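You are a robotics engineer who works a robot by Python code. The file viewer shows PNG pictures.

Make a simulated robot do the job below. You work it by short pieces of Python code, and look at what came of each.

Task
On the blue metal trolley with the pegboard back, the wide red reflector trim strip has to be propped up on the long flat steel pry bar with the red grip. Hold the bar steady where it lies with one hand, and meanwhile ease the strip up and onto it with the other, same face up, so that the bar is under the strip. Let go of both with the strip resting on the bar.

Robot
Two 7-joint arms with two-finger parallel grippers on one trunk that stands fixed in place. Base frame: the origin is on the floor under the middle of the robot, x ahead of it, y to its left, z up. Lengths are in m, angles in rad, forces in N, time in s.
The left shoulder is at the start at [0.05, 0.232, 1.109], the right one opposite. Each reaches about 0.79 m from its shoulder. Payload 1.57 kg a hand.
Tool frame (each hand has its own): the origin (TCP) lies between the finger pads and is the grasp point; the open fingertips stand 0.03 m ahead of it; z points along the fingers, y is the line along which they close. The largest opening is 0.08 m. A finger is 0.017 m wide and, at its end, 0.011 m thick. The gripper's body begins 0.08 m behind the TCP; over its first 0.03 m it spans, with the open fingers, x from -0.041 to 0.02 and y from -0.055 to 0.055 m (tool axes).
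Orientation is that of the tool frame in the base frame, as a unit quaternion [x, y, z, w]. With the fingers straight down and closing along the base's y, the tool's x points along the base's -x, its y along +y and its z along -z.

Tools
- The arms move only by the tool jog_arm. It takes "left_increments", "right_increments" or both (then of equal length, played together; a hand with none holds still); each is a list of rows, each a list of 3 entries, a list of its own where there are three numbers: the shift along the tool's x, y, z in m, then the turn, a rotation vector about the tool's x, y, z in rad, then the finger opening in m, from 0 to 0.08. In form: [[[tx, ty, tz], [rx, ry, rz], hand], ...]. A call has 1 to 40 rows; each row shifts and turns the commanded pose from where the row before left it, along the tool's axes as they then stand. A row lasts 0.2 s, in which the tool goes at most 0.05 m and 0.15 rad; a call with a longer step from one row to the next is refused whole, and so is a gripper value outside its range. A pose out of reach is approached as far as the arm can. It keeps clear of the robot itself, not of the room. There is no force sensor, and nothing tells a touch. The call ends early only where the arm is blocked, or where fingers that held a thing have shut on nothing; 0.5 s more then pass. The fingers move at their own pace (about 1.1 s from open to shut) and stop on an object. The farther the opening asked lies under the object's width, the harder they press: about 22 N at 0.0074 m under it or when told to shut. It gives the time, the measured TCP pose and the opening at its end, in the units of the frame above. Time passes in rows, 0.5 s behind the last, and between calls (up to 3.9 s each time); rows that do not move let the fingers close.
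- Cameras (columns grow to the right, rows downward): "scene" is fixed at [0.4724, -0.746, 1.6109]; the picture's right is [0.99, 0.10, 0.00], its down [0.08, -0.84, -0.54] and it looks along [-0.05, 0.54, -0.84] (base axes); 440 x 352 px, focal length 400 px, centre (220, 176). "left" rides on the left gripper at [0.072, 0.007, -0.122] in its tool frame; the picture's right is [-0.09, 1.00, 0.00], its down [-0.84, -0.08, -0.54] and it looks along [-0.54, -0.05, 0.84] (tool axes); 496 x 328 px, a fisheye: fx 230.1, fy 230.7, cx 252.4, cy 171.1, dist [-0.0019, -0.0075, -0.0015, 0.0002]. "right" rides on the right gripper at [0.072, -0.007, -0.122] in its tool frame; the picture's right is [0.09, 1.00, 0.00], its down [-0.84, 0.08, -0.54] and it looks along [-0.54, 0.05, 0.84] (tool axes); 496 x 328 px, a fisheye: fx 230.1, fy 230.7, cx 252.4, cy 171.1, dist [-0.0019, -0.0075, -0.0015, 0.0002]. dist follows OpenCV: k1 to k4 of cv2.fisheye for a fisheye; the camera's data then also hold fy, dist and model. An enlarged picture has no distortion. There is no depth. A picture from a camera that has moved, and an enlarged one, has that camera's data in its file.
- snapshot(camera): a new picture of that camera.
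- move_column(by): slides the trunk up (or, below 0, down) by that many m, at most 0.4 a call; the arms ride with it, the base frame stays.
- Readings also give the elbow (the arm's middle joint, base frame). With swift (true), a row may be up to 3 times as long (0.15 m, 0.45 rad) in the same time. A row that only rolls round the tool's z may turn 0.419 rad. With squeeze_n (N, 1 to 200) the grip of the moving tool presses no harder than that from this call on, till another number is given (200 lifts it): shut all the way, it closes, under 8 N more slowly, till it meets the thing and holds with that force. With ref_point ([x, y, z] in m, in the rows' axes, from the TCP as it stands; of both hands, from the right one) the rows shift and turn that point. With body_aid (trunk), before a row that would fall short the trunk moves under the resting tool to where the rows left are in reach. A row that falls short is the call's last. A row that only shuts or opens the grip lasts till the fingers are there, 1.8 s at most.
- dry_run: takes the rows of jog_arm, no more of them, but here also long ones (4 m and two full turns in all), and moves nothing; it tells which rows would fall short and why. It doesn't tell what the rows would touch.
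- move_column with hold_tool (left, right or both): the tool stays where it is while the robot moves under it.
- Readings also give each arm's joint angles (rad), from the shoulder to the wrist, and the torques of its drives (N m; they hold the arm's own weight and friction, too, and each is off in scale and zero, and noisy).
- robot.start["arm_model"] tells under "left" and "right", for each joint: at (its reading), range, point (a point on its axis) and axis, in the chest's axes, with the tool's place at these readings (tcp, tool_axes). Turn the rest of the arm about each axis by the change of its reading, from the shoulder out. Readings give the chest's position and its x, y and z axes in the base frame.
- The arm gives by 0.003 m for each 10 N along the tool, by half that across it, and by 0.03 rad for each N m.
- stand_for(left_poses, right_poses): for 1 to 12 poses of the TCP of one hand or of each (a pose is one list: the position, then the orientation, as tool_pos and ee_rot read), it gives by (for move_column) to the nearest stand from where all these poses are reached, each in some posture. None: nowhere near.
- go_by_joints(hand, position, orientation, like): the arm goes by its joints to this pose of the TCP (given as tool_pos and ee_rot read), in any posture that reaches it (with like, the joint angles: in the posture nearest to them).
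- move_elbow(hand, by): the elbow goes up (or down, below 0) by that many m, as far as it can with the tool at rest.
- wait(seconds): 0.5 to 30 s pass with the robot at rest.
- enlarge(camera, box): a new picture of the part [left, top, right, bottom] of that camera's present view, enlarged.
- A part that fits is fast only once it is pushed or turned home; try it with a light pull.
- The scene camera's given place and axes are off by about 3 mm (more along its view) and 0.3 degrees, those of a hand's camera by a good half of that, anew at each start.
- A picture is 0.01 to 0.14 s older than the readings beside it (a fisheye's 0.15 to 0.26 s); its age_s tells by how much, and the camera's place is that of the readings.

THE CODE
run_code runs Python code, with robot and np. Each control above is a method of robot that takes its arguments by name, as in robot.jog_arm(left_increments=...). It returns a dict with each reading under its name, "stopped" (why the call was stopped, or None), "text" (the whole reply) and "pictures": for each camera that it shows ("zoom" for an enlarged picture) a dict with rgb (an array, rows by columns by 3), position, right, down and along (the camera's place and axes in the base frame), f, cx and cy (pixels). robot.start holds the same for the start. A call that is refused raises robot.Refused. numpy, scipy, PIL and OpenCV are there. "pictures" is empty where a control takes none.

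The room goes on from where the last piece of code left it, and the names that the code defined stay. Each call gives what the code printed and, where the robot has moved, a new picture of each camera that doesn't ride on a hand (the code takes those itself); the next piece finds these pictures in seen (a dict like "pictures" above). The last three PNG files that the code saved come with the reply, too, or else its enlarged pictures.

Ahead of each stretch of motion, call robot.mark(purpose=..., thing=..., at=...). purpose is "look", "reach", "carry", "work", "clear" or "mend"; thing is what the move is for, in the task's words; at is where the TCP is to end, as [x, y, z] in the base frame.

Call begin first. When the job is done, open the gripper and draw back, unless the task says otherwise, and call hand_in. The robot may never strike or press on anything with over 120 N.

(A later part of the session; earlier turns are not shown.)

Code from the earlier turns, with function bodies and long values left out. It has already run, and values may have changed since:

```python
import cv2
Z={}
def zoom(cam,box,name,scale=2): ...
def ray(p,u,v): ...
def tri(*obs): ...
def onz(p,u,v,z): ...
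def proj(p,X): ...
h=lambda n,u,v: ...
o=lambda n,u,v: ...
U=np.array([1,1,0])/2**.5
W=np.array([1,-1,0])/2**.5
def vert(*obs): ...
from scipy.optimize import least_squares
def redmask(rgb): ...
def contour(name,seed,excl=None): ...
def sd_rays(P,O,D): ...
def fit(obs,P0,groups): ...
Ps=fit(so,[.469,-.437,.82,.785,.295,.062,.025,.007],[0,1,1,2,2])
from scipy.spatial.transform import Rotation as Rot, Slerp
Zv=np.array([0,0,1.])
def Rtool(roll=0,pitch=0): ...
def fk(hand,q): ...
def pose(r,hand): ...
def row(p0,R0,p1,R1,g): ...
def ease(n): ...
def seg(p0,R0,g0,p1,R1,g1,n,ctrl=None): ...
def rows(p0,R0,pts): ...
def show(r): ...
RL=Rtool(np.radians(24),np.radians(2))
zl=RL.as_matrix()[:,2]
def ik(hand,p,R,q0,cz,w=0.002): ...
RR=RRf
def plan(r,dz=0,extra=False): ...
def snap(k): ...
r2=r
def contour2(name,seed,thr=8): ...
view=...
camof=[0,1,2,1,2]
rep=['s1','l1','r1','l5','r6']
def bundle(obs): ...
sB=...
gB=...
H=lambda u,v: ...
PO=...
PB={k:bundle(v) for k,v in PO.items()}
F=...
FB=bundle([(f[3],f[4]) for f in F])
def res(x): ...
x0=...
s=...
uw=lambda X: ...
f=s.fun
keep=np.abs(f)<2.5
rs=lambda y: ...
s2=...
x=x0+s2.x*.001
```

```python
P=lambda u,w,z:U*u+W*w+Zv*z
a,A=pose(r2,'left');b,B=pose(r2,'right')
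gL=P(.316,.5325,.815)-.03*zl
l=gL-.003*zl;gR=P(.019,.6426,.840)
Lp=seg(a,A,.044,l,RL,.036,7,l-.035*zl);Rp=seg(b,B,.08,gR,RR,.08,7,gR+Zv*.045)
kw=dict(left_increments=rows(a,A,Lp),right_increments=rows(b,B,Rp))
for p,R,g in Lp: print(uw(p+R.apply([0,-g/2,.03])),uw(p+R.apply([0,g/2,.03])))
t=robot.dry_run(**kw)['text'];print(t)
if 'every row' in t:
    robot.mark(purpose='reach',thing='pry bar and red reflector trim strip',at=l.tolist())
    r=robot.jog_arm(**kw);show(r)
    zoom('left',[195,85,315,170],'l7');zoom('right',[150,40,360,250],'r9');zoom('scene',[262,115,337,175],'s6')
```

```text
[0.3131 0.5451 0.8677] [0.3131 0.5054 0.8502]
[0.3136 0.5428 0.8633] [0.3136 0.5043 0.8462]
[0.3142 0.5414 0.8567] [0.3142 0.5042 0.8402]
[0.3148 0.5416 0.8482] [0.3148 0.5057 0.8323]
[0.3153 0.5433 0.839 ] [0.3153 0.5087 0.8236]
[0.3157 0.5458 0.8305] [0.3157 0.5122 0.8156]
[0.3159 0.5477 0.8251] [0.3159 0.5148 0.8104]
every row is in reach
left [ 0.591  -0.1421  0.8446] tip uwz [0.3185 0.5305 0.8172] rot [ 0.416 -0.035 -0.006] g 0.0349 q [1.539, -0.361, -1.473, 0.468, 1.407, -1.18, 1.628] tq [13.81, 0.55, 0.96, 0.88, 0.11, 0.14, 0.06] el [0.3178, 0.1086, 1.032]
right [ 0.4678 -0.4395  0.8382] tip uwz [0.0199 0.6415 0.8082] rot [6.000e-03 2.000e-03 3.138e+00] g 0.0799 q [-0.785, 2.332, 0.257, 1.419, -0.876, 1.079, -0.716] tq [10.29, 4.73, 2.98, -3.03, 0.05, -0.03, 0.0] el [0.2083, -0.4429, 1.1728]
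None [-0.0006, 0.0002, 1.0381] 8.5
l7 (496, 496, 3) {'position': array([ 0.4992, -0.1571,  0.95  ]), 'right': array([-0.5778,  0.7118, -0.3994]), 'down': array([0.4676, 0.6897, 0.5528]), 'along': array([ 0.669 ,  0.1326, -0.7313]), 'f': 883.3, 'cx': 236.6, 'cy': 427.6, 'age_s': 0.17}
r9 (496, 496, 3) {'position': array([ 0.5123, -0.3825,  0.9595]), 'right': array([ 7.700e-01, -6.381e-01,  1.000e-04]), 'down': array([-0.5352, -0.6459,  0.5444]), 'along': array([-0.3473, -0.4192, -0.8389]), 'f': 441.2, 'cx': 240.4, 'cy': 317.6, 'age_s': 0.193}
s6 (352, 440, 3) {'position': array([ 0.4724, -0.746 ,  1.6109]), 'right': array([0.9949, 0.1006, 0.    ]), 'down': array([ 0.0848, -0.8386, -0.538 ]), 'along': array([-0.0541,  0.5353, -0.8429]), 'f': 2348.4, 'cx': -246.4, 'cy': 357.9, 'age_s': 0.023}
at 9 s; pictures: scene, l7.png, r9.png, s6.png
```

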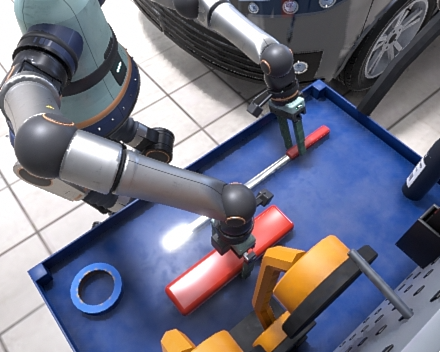

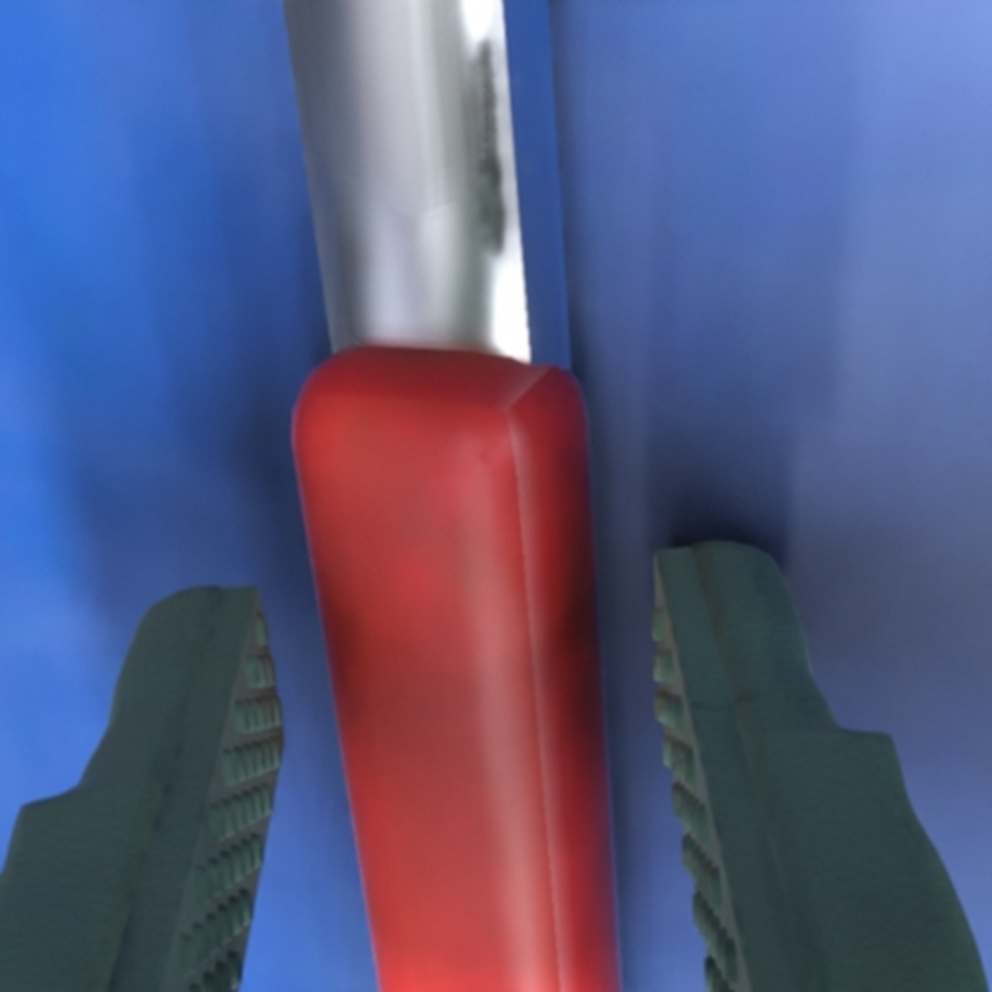

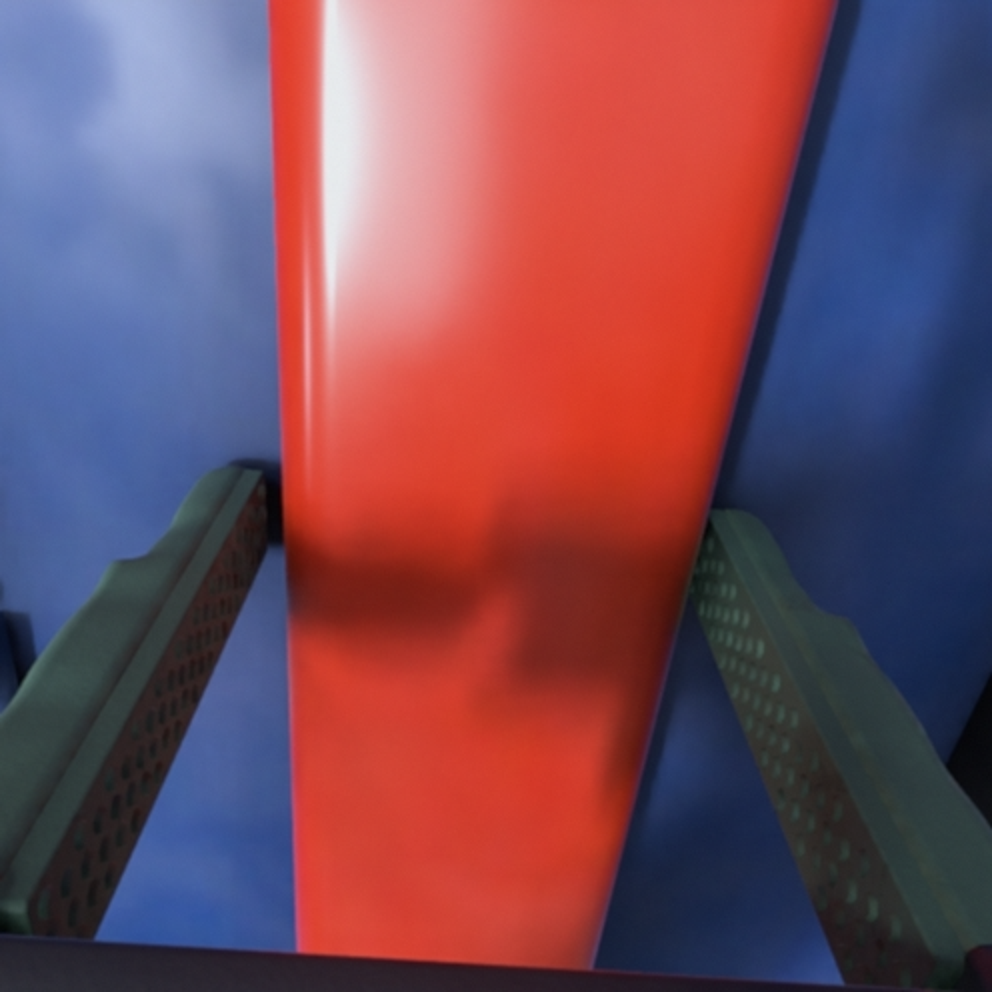

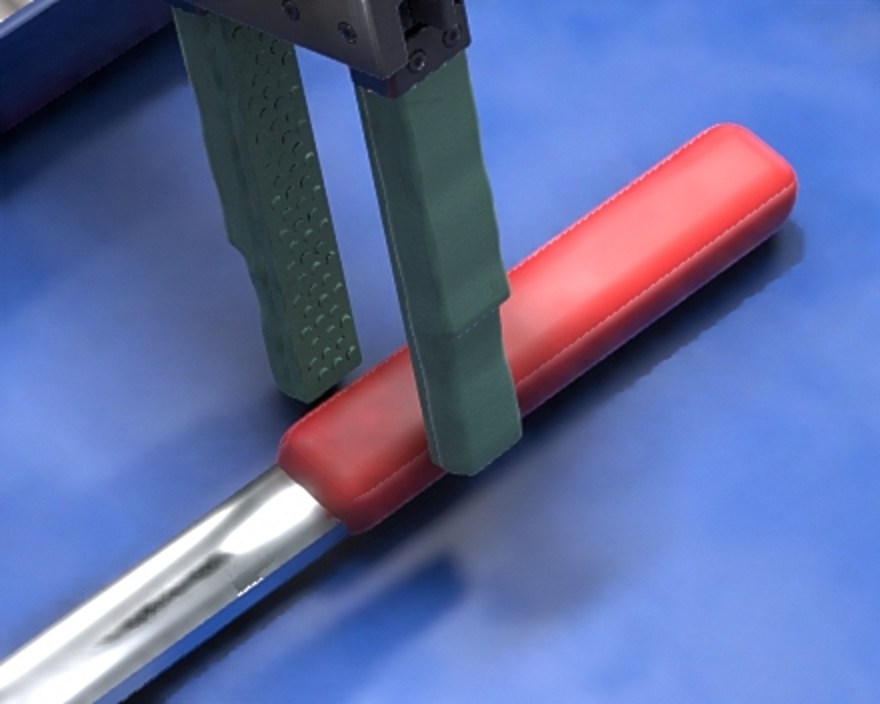

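```python
r3=r
robot.mark(purpose='reach',thing='pry bar',at=gL.tolist())
z3=[0,0,0]
r=robot.jog_arm(left_increments=[[[0,-.0003,.003],z3,.031],[z3,z3,0.018]],squeeze_n=10);show(r)
zoom('left',[195,85,315,170],'l8');zoom('right',[70,60,200,220],'r10');zoom('scene',[262,115,337,175],'s7')
```

```text
left [ 0.5914 -0.1438  0.8438] tip uwz [0.3176 0.5321 0.8164] rot [ 0.419 -0.038 -0.006] g 0.0293 q [1.536, -0.37, -1.473, 0.457, 1.4, -1.171, 1.628] tq [11.17, -0.22, 1.11, 0.2, 0.32, -0.16, -0.01] el [0.3152, 0.1075, 1.0323]
right [ 0.4678 -0.4394  0.8385] tip uwz [0.02   0.6415 0.8085] rot [ 4.000e-03 -2.000e-03  3.138e+00] g 0.0799 q [-0.785, 2.33, 0.257, 1.419, -0.876, 1.08, -0.716] tq [9.67, 5.33, 3.01, -3.35, 0.03, -0.03, 0.0] el [0.2083, -0.4429, 1.1728]
None [-0.0008, 0.0002, 1.0381] 9.8
l8 (496, 496, 3) {'position': array([ 0.4995, -0.1574,  0.9496]), 'right': array([-0.578 ,  0.7095, -0.4031]), 'down': array([0.4623, 0.6918, 0.5547]), 'along': array([ 0.6724,  0.1343, -0.7279]), 'f': 883.3, 'cx': 236.6, 'cy': 427.6, 'age_s': 0.17}
r10 (496, 496, 3) {'position': array([ 0.5121, -0.3824,  0.9599]), 'right': array([ 7.699e-01, -6.381e-01,  4.000e-04]), 'down': array([-0.5356, -0.646 ,  0.5439]), 'along': array([-0.3468, -0.4189, -0.8392]), 'f': 504.3, 'cx': 598.9, 'cy': 354.8, 'age_s': 0.193}
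s7 (352, 440, 3) {'position': array([ 0.4724, -0.746 ,  1.6109]), 'right': array([0.9949, 0.1006, 0.    ]), 'down': array([ 0.0848, -0.8386, -0.538 ]), 'along': array([-0.0541,  0.5353, -0.8429]), 'f': 2348.4, 'cx': -246.4, 'cy': 357.9, 'age_s': 0.023}
at 10 s; pictures: scene, l8.png, r10.png, s7.png
```

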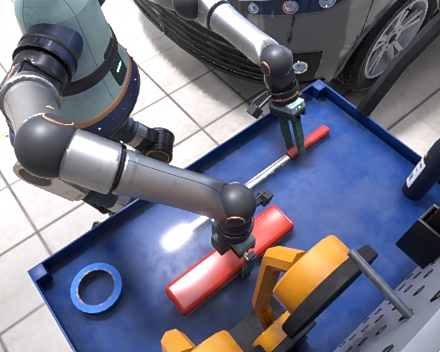

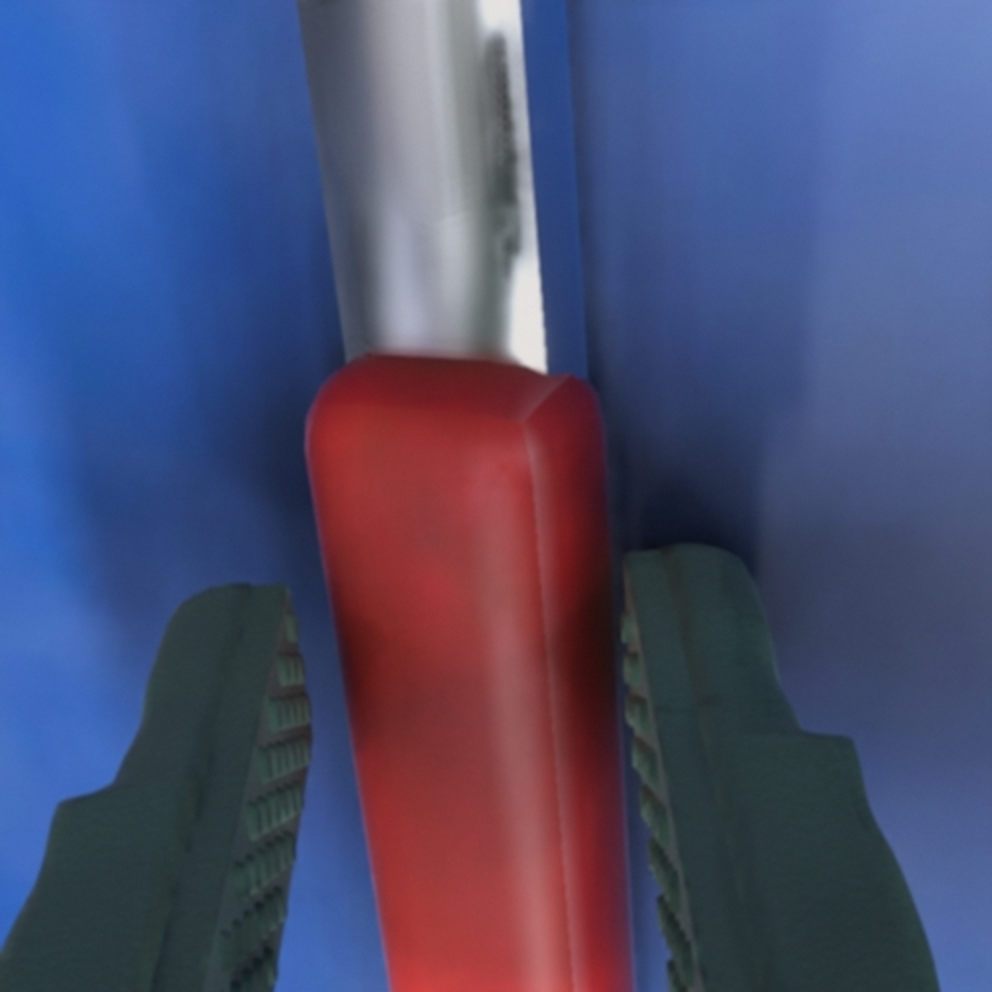

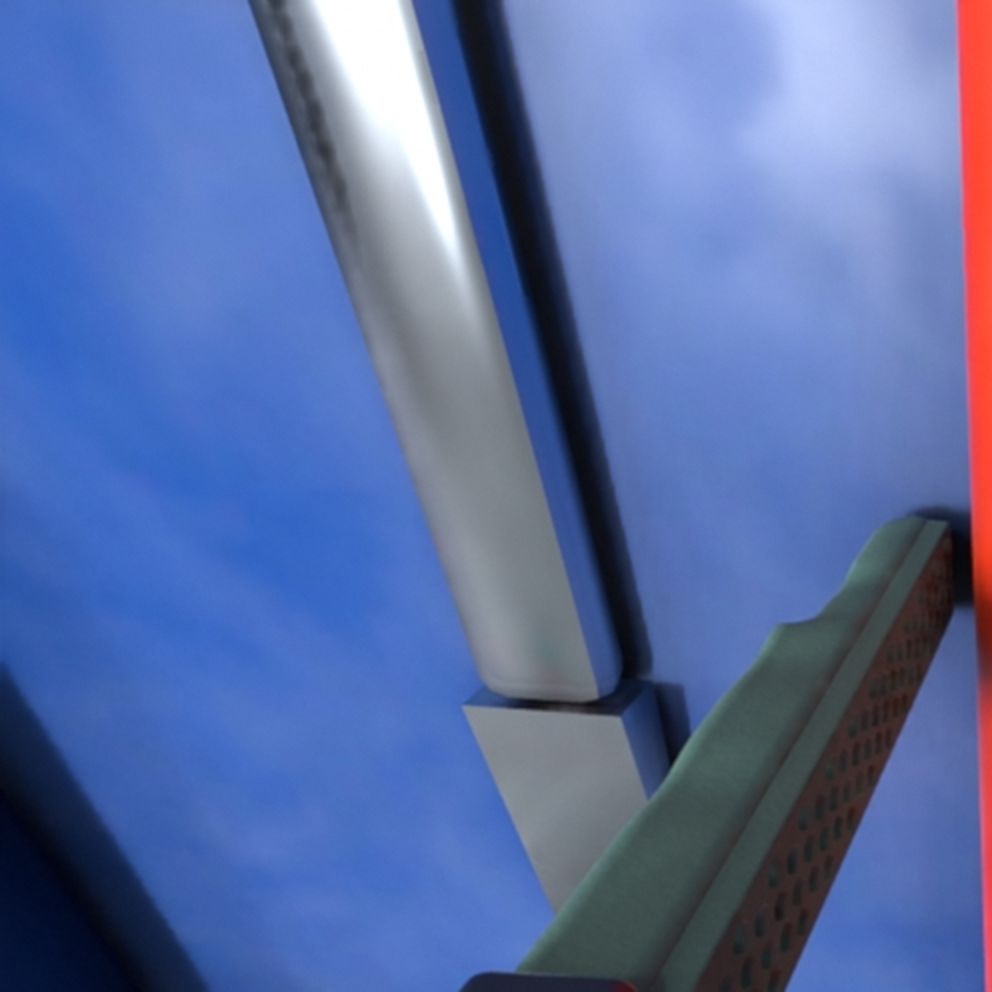

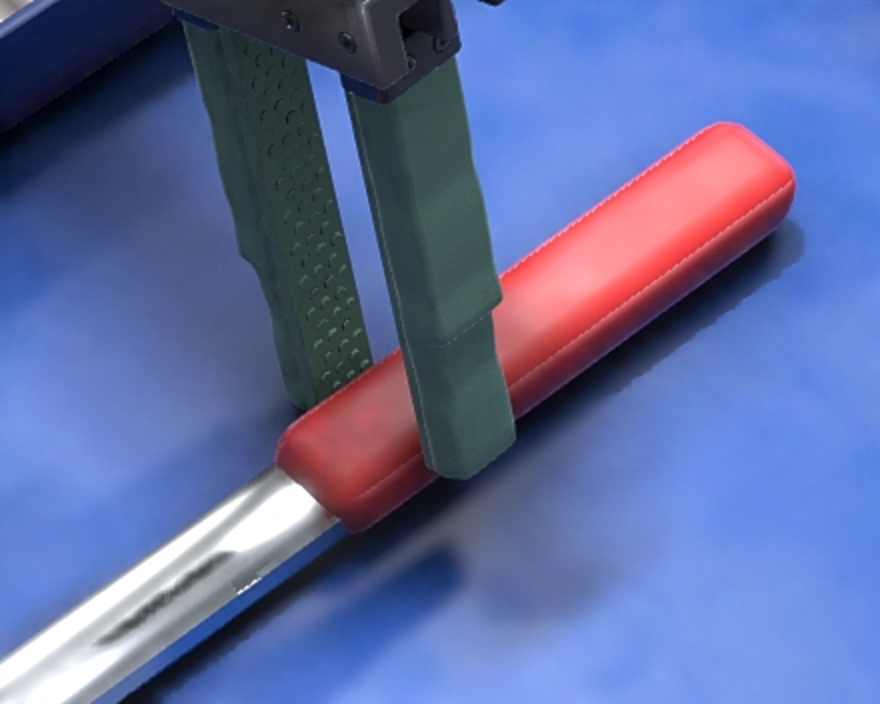

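```python
robot.mark(purpose='reach',thing='red reflector trim strip',at=gR.tolist())
r=robot.jog_arm(right_increments=[[z3,z3,0.058]]);show(r);r4=r
zoom('left',[195,85,315,170],'l9');zoom('right',[150,40,360,250],'r11');zoom('scene',[262,115,337,175],'s8')
```

```text
left [ 0.5914 -0.1437  0.8438] tip uwz [0.3177 0.532  0.8164] rot [ 0.419 -0.038 -0.006] g 0.0293 q [1.536, -0.37, -1.473, 0.457, 1.401, -1.171, 1.627] tq [11.5, 0.21, 1.04, 0.6, 0.29, -0.2, 0.0] el [0.3152, 0.1075, 1.0323]
right [ 0.4668 -0.4404  0.838 ] tip uwz [0.0188 0.6413 0.808 ] rot [ 0.006 -0.007 -3.138] g 0.0696 q [-0.785, 2.325, 0.258, 1.414, -0.871, 1.082, -0.719] tq [9.79, 4.86, 2.97, -3.53, -0.07, 0.07, -0.03] el [0.2107, -0.4441, 1.1696]
None [-0.0007, 0.0002, 1.0381] 10.6
l9 (496, 496, 3) {'position': array([ 0.4996, -0.1573,  0.9496]), 'right': array([-0.5779,  0.7095, -0.4031]), 'down': array([0.4629, 0.6919, 0.5542]), 'along': array([ 0.6721,  0.1337, -0.7283]), 'f': 883.3, 'cx': 236.6, 'cy': 427.6, 'age_s': 0.169}
r11 (496, 496, 3) {'position': array([ 0.5122, -0.3855,  0.962 ]), 'right': array([ 0.7671, -0.6415, -0.0031]), 'down': array([-0.5389, -0.647 ,  0.5395]), 'along': array([-0.3481, -0.4121, -0.842 ]), 'f': 441.2, 'cx': 240.4, 'cy': 317.6, 'age_s': 0.192}
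s8 (352, 440, 3) {'position': array([ 0.4724, -0.746 ,  1.6109]), 'right': array([0.9949, 0.1006, 0.    ]), 'down': array([ 0.0848, -0.8386, -0.538 ]), 'along': array([-0.0541,  0.5353, -0.8429]), 'f': 2348.4, 'cx': -246.4, 'cy': 357.9, 'age_s': 0.022}
at 11 s; pictures: scene, l9.png, r11.png, s8.png
```

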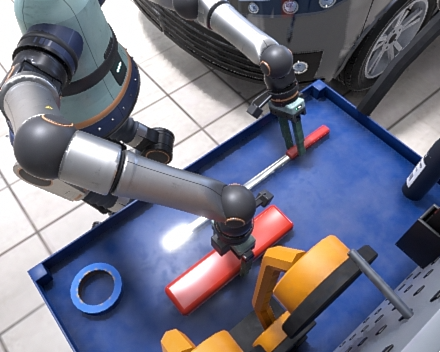

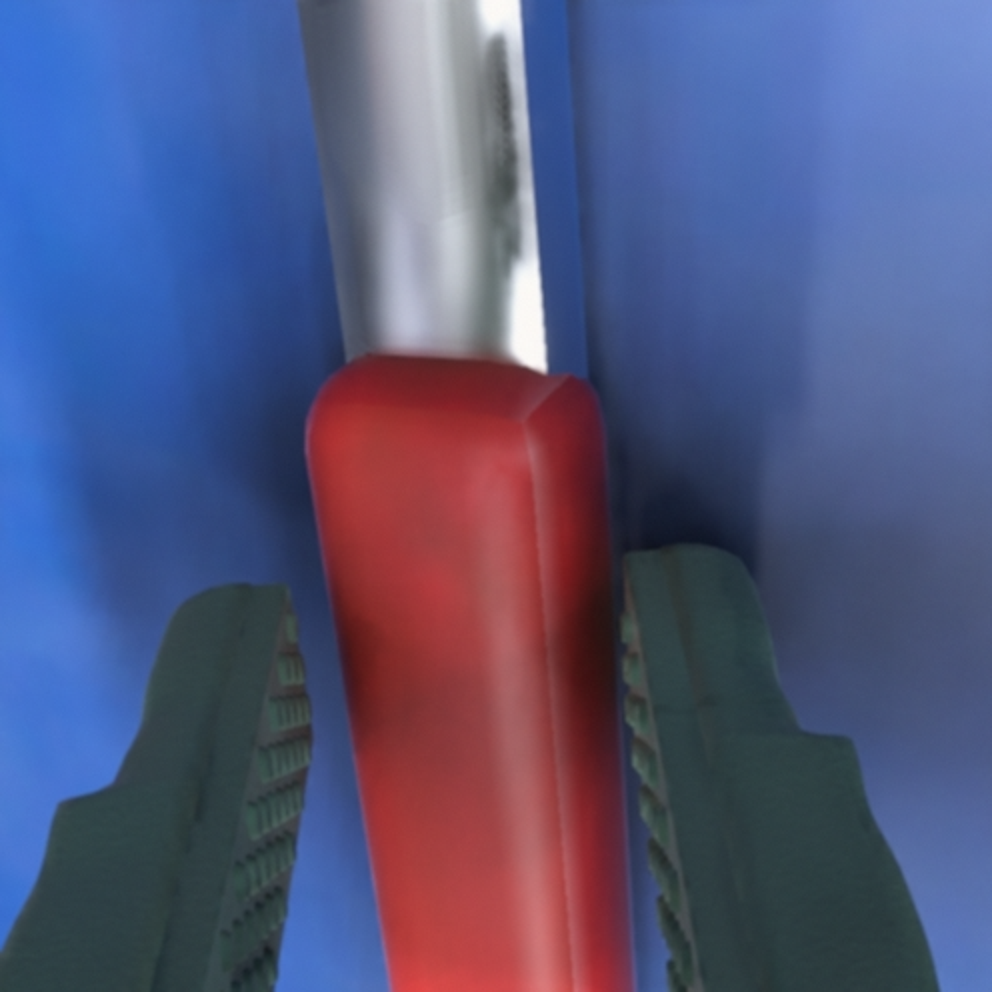

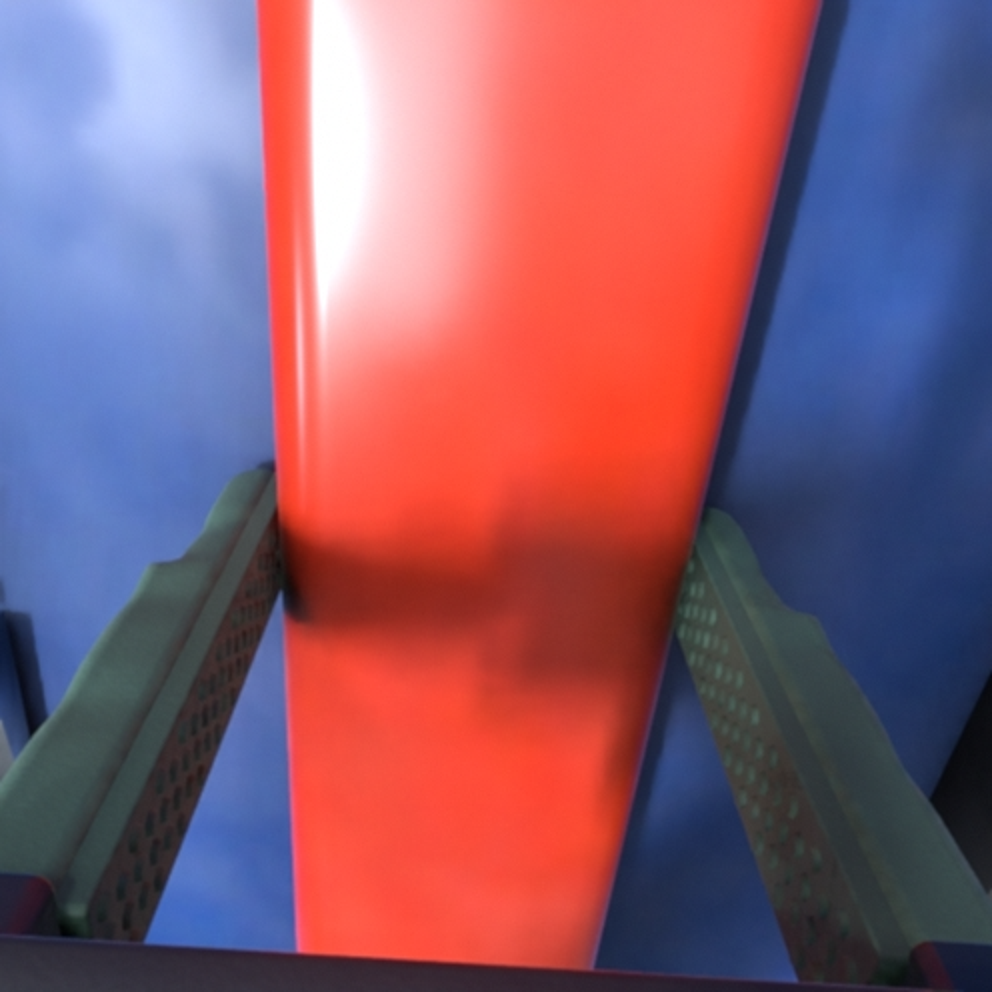

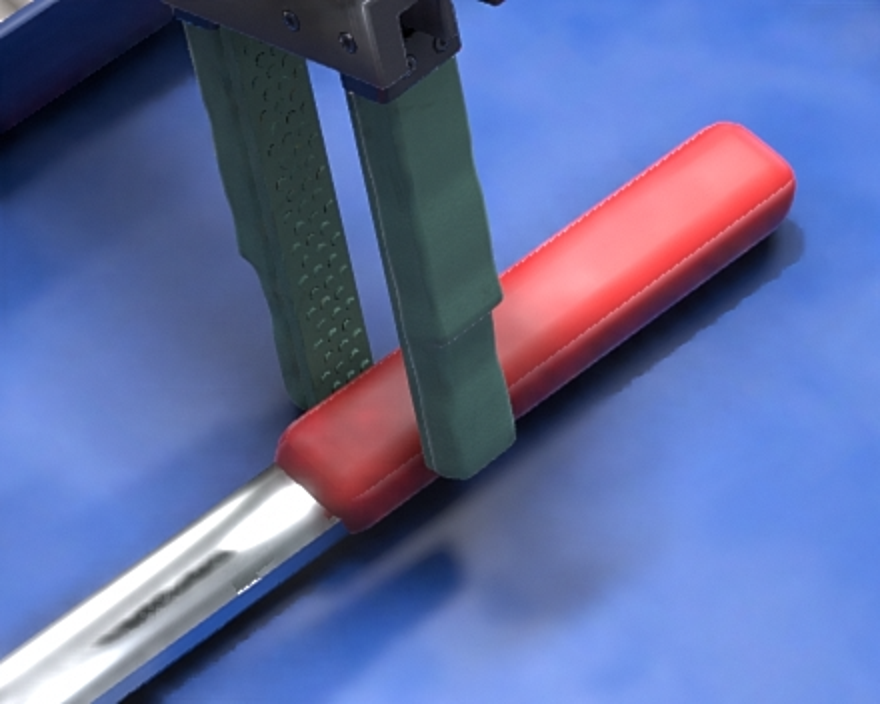

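```python
b,B=pose(r4,'right')
hov=P(.07,.5328,.857)
Rh=Rot.from_rotvec(W*0.012)*B
print('U after',Rot.from_rotvec(W*0.012).apply(U))
c1=b+Zv*.045;c2=hov+Zv*.022;sl=Slerp([0,1],Rot.concatenate([B,Rh]))
pts=[((1-s)**3*b+3*s*(1-s)**2*c1+3*s*s*(1-s)*c2+s**3*hov,sl(s),.058) for s in np.clip(ease(12),0,1)]
kw=dict(right_increments=rows(b,B,pts))
t=robot.dry_run(**kw)['text'];print(t)
if 'every row' in t:
    robot.mark(purpose='carry',thing='red reflector trim strip',at=hov.tolist())
    r=robot.jog_arm(**kw);show(r);r5=r
    snap('3');zoom('scene',[140,110,340,280],'s9')
```

```text
U after [0.70705587 0.70705587 0.01199971]
every row is in reach
left [ 0.5914 -0.1437  0.8438] tip uwz [0.3177 0.532  0.8164] rot [ 0.419 -0.038 -0.006] g 0.0293 q [1.536, -0.37, -1.473, 0.457, 1.401, -1.173, 1.627] tq [11.35, 0.05, 0.8, 0.85, 0.27, -0.22, 0.07] el [0.3152, 0.1075, 1.0323]
right [ 0.4257 -0.3279  0.8586] tip uwz [0.0695 0.5329 0.8286] rot [ 2.000e-02  1.000e-03 -3.138e+00] g 0.0696 q [-0.641, 2.358, 0.358, 1.815, -1.007, 1.049, -0.291] tq [9.17, 4.83, 3.56, -2.89, -0.03, -0.1, 0.03] el [0.192, -0.4358, 1.2015]
None [-0.0007, 0.0002, 1.0381] 13.3
s9 (352, 440, 3) {'position': array([ 0.4724, -0.746 ,  1.6109]), 'right': array([0.9949, 0.1006, 0.    ]), 'down': array([ 0.0848, -0.8386, -0.538 ]), 'along': array([-0.0541,  0.5353, -0.8429]), 'f': 828.8, 'cx': 178.6, 'cy': 136.7, 'age_s': 0.054}
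at 13 s; pictures: scene, left.png, right.png, s9.png
```

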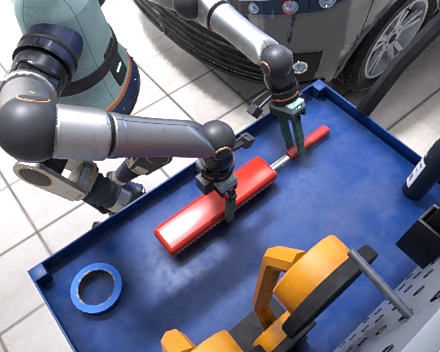

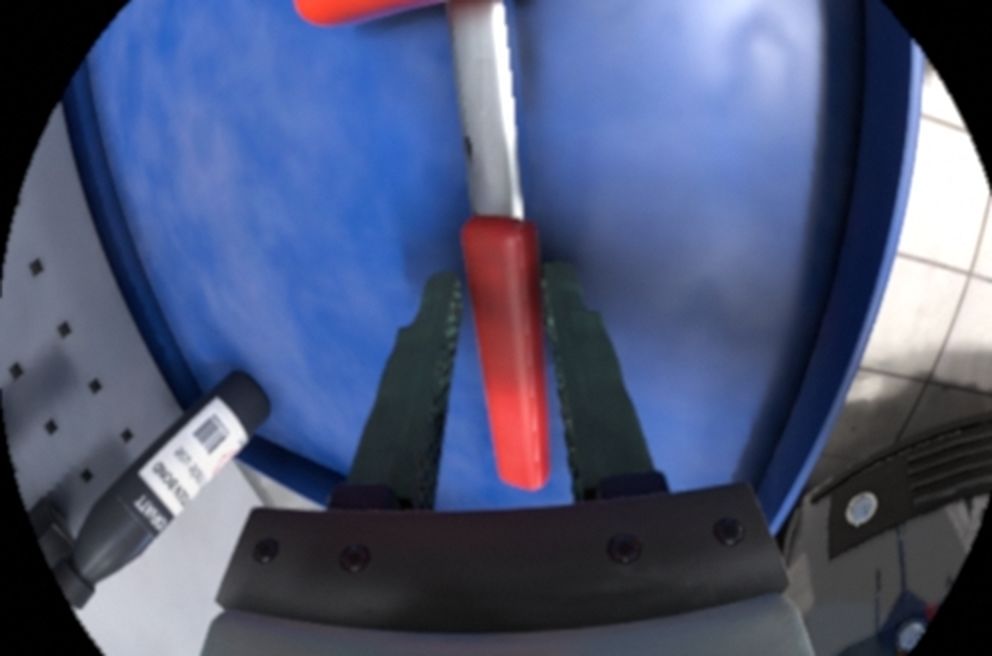

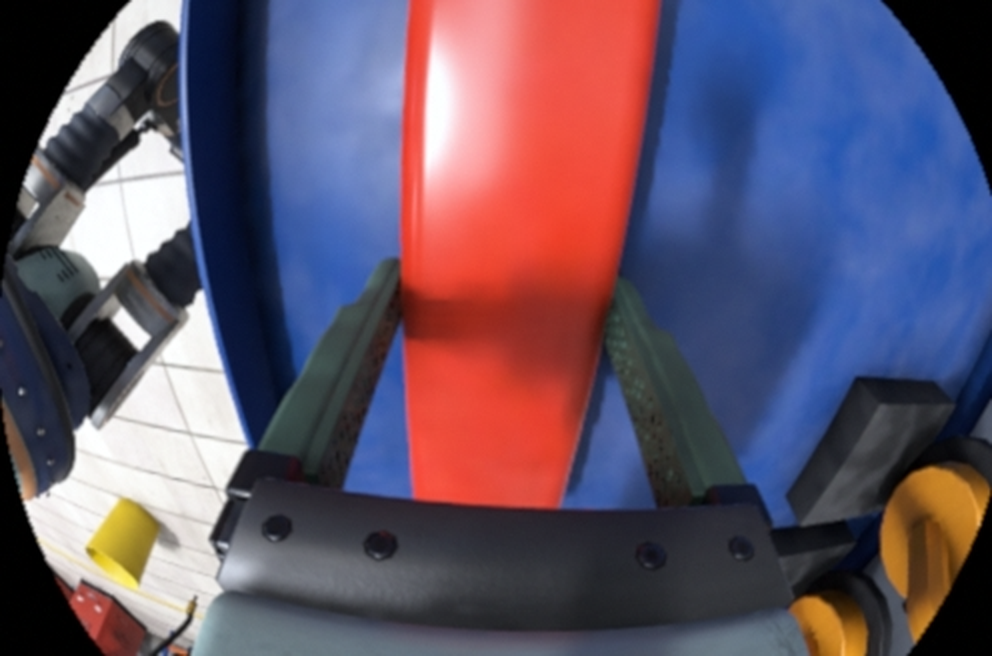

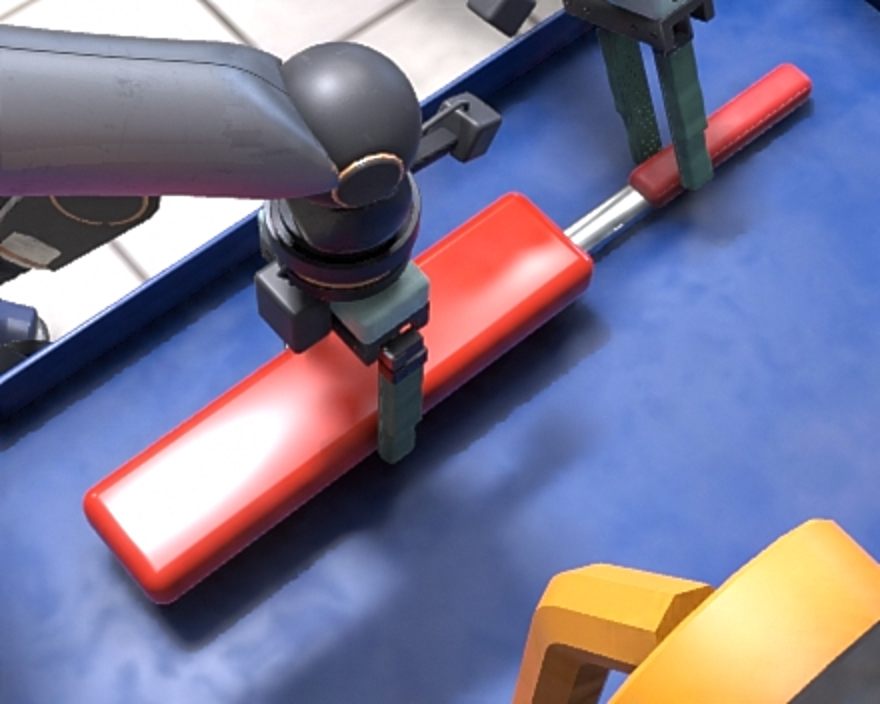

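```python
def corr_rays(name,c,cam):
    p=Z[name];M=np.c_[p['right'],p['down'],p['along']];cc=x[:18].reshape(3,6)[cam];pn=x[18:24] if cam==0 else np.zeros(6)
    D=np.array([ray(p,u,v)[1] for u,v in c]);D=Rot.from_rotvec(M@cc[3:]+pn[3:]).apply(D)
    return np.tile(p['position']+M@cc[:3]+pn[:3],(len(c),1)),D
def stripfit(name,z,seed):
    O,D=corr_rays(name,contour2(name,seed),0)
    def f(y):
        c=P(y[0],y[1],z);Rp=Rot.from_rotvec(-W*.012)
        return sd_rays(np.r_[c,y[2],x[52:56]],c+Rp.apply(O-c),Rp.apply(D))/.0007
    s=least_squares(f,[.07,.533,.785],loss='cauchy',x_scale=.001,jac='3-point');print(s.x.round(4),np.median(np.abs(s.fun)))
stripfit('s9',.8194+.0206,[(100,240),(250,130)])
```

```text
[0.0696 0.5335 0.7874] 0.4921994117432439
at 13 s; pictures: none, as the robot has not moved
```

```python
b,B=pose(r5,'right');dn=b-Zv*.0095-W*.0004
robot.mark(purpose='carry',thing='red reflector trim strip',at=dn.tolist())
r=robot.jog_arm(right_increments=rows(b,B,seg(b,B,.058,dn,B,.058,4)));show(r);r6=r
zoom('scene',[140,110,340,280],'s10');stripfit('s10',.8194+.012,[(100,240),(250,130)]);snap('4')
```

```text
left [ 0.5914 -0.1437  0.8438] tip uwz [0.3177 0.532  0.8164] rot [ 0.419 -0.038 -0.006] g 0.0293 q [1.536, -0.37, -1.473, 0.454, 1.401, -1.171, 1.625] tq [11.25, -0.03, 0.71, 0.61, 0.26, -0.41, 0.06] el [0.3152, 0.1075, 1.0323]
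right [ 0.4248 -0.3271  0.8502] tip uwz [0.0693 0.5316 0.8202] rot [ 1.100e-02 -2.000e-03 -3.138e+00] g 0.0696 q [-0.663, 2.367, 0.354, 1.817, -1.016, 1.03, -0.283] tq [8.58, 3.6, 2.79, -2.11, 0.06, -0.22, 0.08] el [0.1967, -0.4315, 1.1978]
None [-0.0008, 0.0003, 1.0382] 14.5
s10 (352, 440, 3) {'position': array([ 0.4724, -0.746 ,  1.6109]), 'right': array([0.9949, 0.1006, 0.    ]), 'down': array([ 0.0848, -0.8386, -0.538 ]), 'along': array([-0.0541,  0.5353, -0.8429]), 'f': 828.8, 'cx': 178.6, 'cy': 136.7, 'age_s': 0.054}
[0.0702 0.5325 0.7832] 0.6044337910358464
at 15 s; pictures: scene, s10.png, left.png, right.png
```

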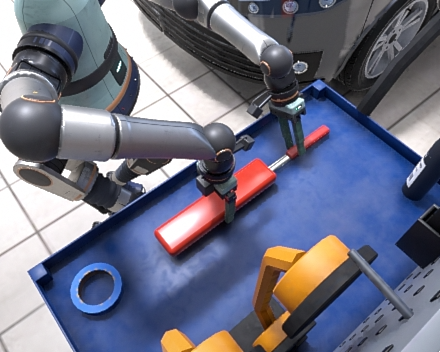

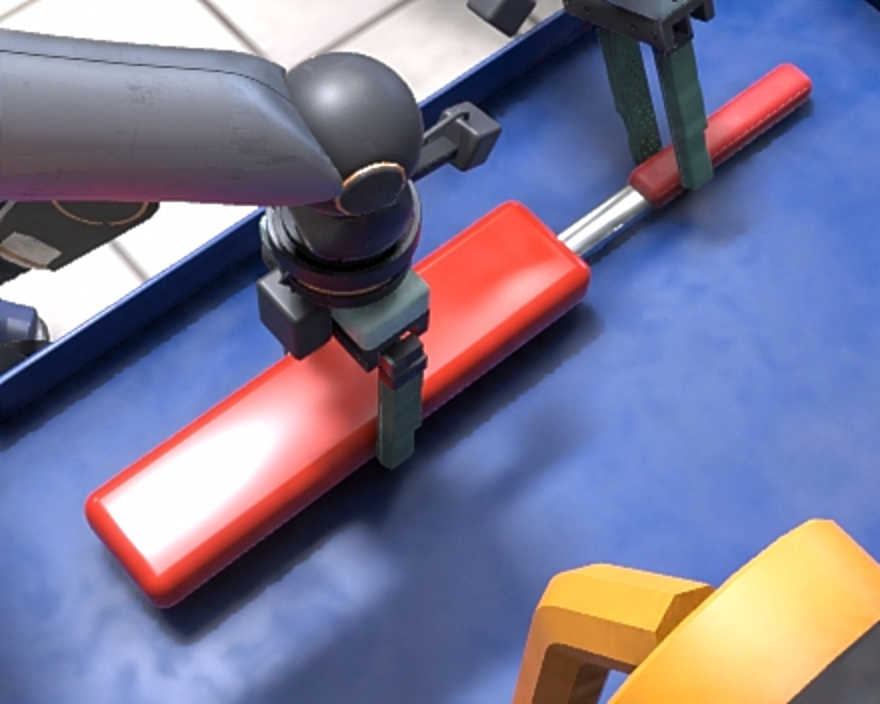

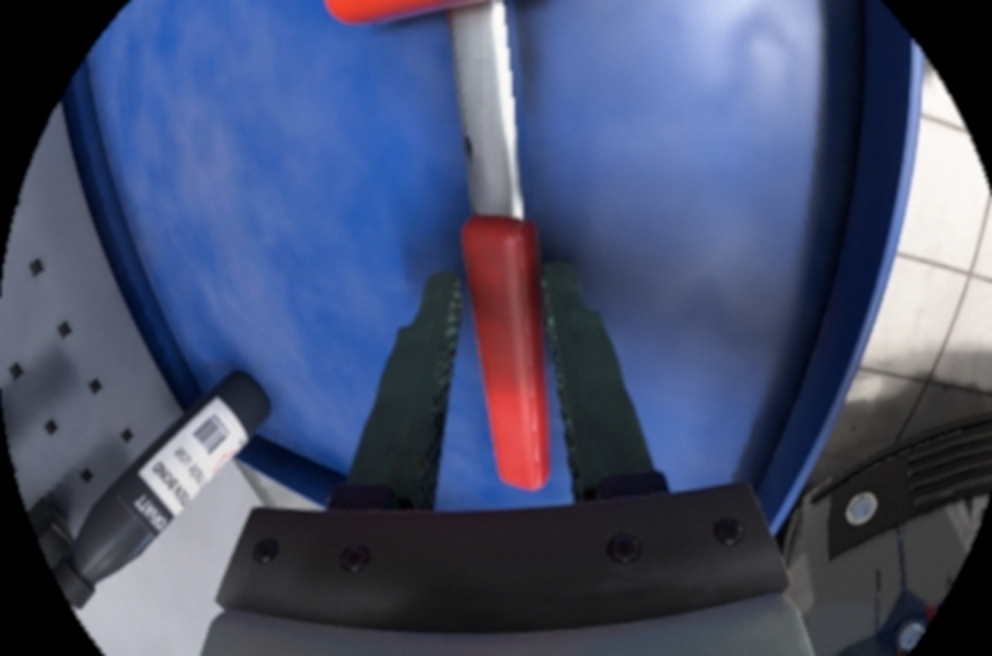

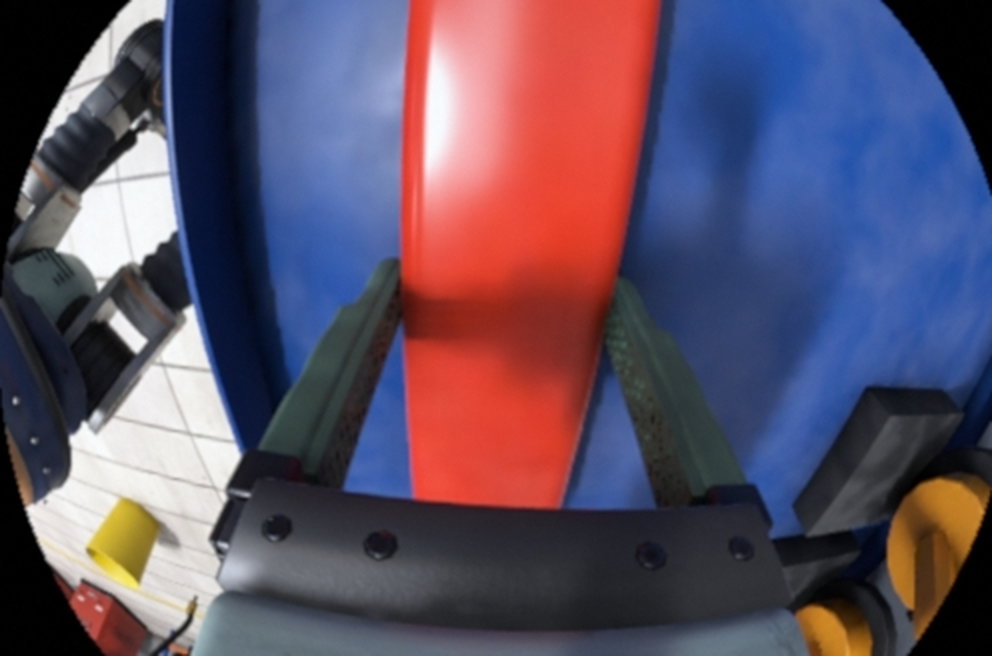

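```python
robot.mark(purpose='clear',thing='red reflector trim strip',at=r6['right_tool_pos'])
r=robot.jog_arm(right_increments=[[z3,z3,0.08]]);show(r);r7=r
zoom('scene',[140,110,340,280],'s11');stripfit('s11',.8194+.012,[(100,240),(250,130)]);snap('5')
```

```text
left [ 0.5914 -0.1437  0.8438] tip uwz [0.3177 0.5321 0.8164] rot [ 0.421 -0.037 -0.006] g 0.0293 q [1.536, -0.37, -1.473, 0.456, 1.401, -1.173, 1.625] tq [11.13, -0.46, 0.83, 0.27, 0.25, -0.33, -0.06] el [0.3152, 0.1075, 1.0323]
right [ 0.4252 -0.3284  0.848 ] tip uwz [0.0689 0.5328 0.818 ] rot [ 0.022 -0.004 -3.138] g 0.0801 q [-0.66, 2.356, 0.351, 1.824, -1.019, 1.021, -0.284] tq [9.19, 3.81, 3.21, -2.46, -0.07, -0.14, 0.05] el [0.195, -0.4352, 1.1961]
None [-0.0008, 0.0002, 1.0381] 15.1
s11 (352, 440, 3) {'position': array([ 0.4724, -0.746 ,  1.6109]), 'right': array([0.9949, 0.1006, 0.    ]), 'down': array([ 0.0848, -0.8386, -0.538 ]), 'along': array([-0.0541,  0.5353, -0.8429]), 'f': 828.8, 'cx': 178.6, 'cy': 136.7, 'age_s': 0.053}
[0.0703 0.5324 0.7834] 0.7628515718419507
at 15 s; pictures: scene, s11.png, left.png, right.png
```

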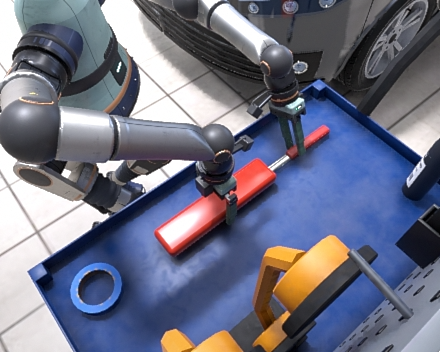

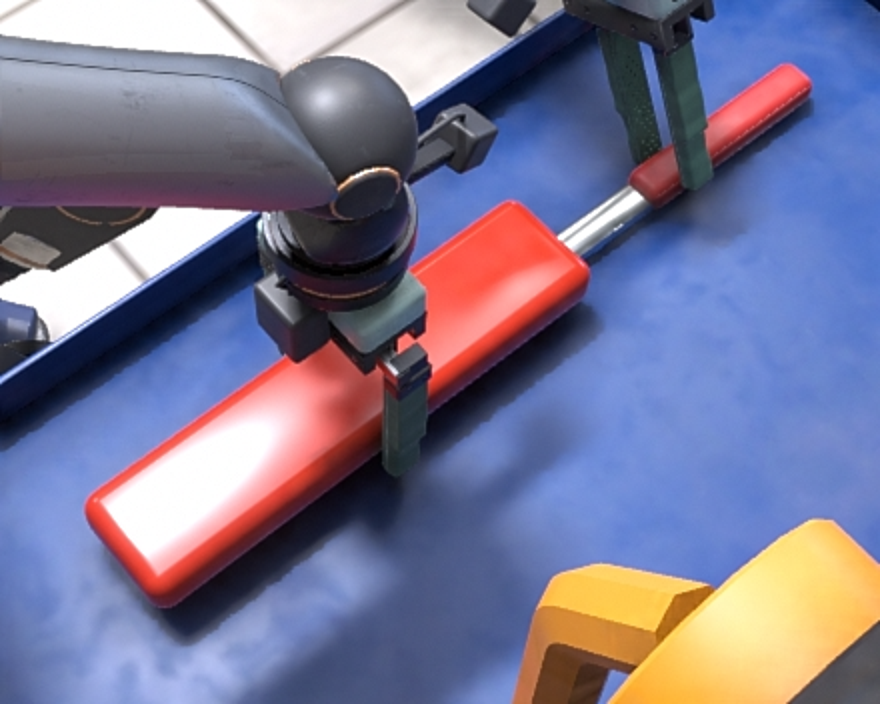

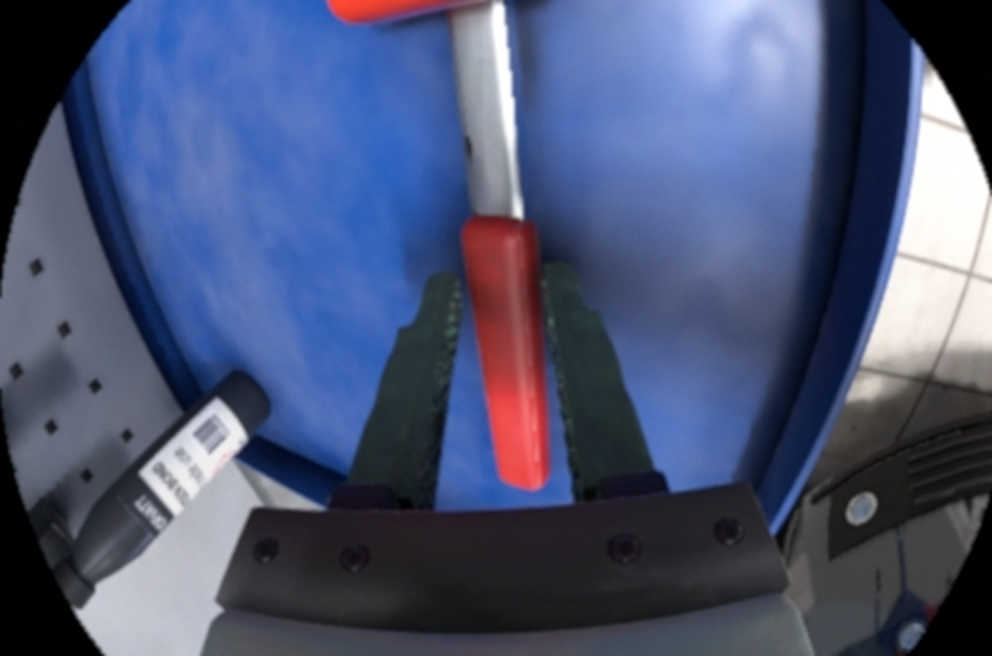

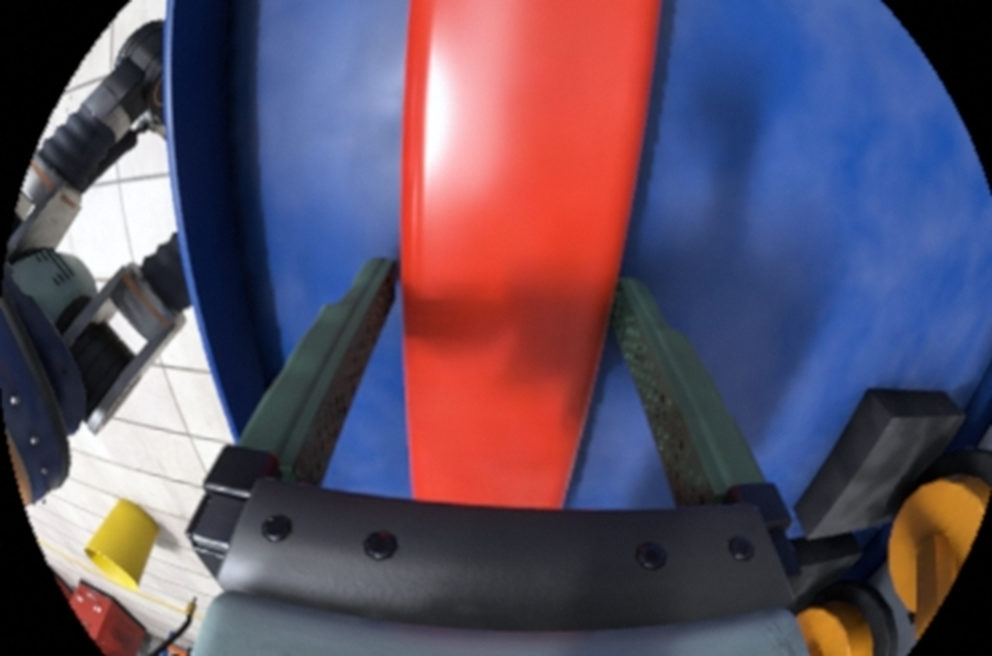

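```python
a,A=pose(r7,'left');eL=a-.13*zl+Zv*.02+U*.015
robot.mark(purpose='clear',thing='pry bar and red reflector trim strip',at=eL.tolist())
r=robot.jog_arm(left_increments=[[z3,z3,0.035]]);show(r)
a,A=pose(r,'left');b,B=pose(r,'right');eR=b+Zv*.13-W*.03-U*.015
kw=dict(left_increments=rows(a,A,seg(a,A,.035,eL,A,.08,8,a-.07*zl)),right_increments=rows(b,B,seg(b,B,.08,eR,B,.08,8,b+Zv*.11)))
t=robot.dry_run(**kw)['text'];print(t)
if 'every row' in t and r['left_grip_width']>.033:
    r=robot.jog_arm(**kw);show(r)
zoom('scene',[140,110,340,280],'s12');stripfit('s12',.8194+.012,[(100,240),(250,130)]);snap('6')
```

```text
left [ 0.5913 -0.1439  0.8439] tip uwz [0.3175 0.5322 0.8166] rot [ 0.423 -0.036 -0.006] g 0.0348 q [1.536, -0.367, -1.473, 0.463, 1.4, -1.171, 1.628] tq [10.86, 0.36, 0.45, 0.91, 0.29, -0.47, 0.11] el [0.3174, 0.1064, 1.0289]
right [ 0.4253 -0.3284  0.8481] tip uwz [0.069  0.5329 0.8181] rot [ 2.500e-02 -3.000e-03 -3.138e+00] g 0.0801 q [-0.658, 2.354, 0.351, 1.826, -1.021, 1.019, -0.284] tq [8.95, 4.01, 3.43, -2.72, 0.02, -0.06, 0.01] el [0.1955, -0.4365, 1.1954]
None [-0.0007, 0.0003, 1.0381] 15.7
every row is in reach
left [ 0.5605 -0.0991  0.98  ] tip uwz [0.3274 0.4787 0.9527] rot [ 0.423 -0.038 -0.008] g 0.0799 q [1.794, -0.105, -1.431, 0.89, 1.538, -1.396, 1.81] tq [13.05, 1.92, 3.18, -0.65, 0.09, 0.11, 0.02] el [0.3336, 0.1805, 1.1047]
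right [ 0.3923 -0.3154  0.9771] tip uwz [0.055  0.5003 0.9471] rot [ 0.032 -0.004 -3.138] g 0.0801 q [-0.319, 2.346, 0.398, 1.847, -0.862, 1.346, -0.3] tq [6.59, 5.06, 3.47, -3.92, 0.08, 0.04, -0.04] el [0.1349, -0.4368, 1.234]
None [-0.0006, 0.0003, 1.0378] 17.7
s12 (352, 440, 3) {'position': array([ 0.4724, -0.746 ,  1.6109]), 'right': array([0.9949, 0.1006, 0.    ]), 'down': array([ 0.0848, -0.8386, -0.538 ]), 'along': array([-0.0541,  0.5353, -0.8429]), 'f': 828.8, 'cx': 178.6, 'cy': 136.7, 'age_s': 0.052}
[0.0698 0.5323 0.7845] 0.5206498780707793
at 18 s; pictures: scene, s12.png, left.png, right.png
```

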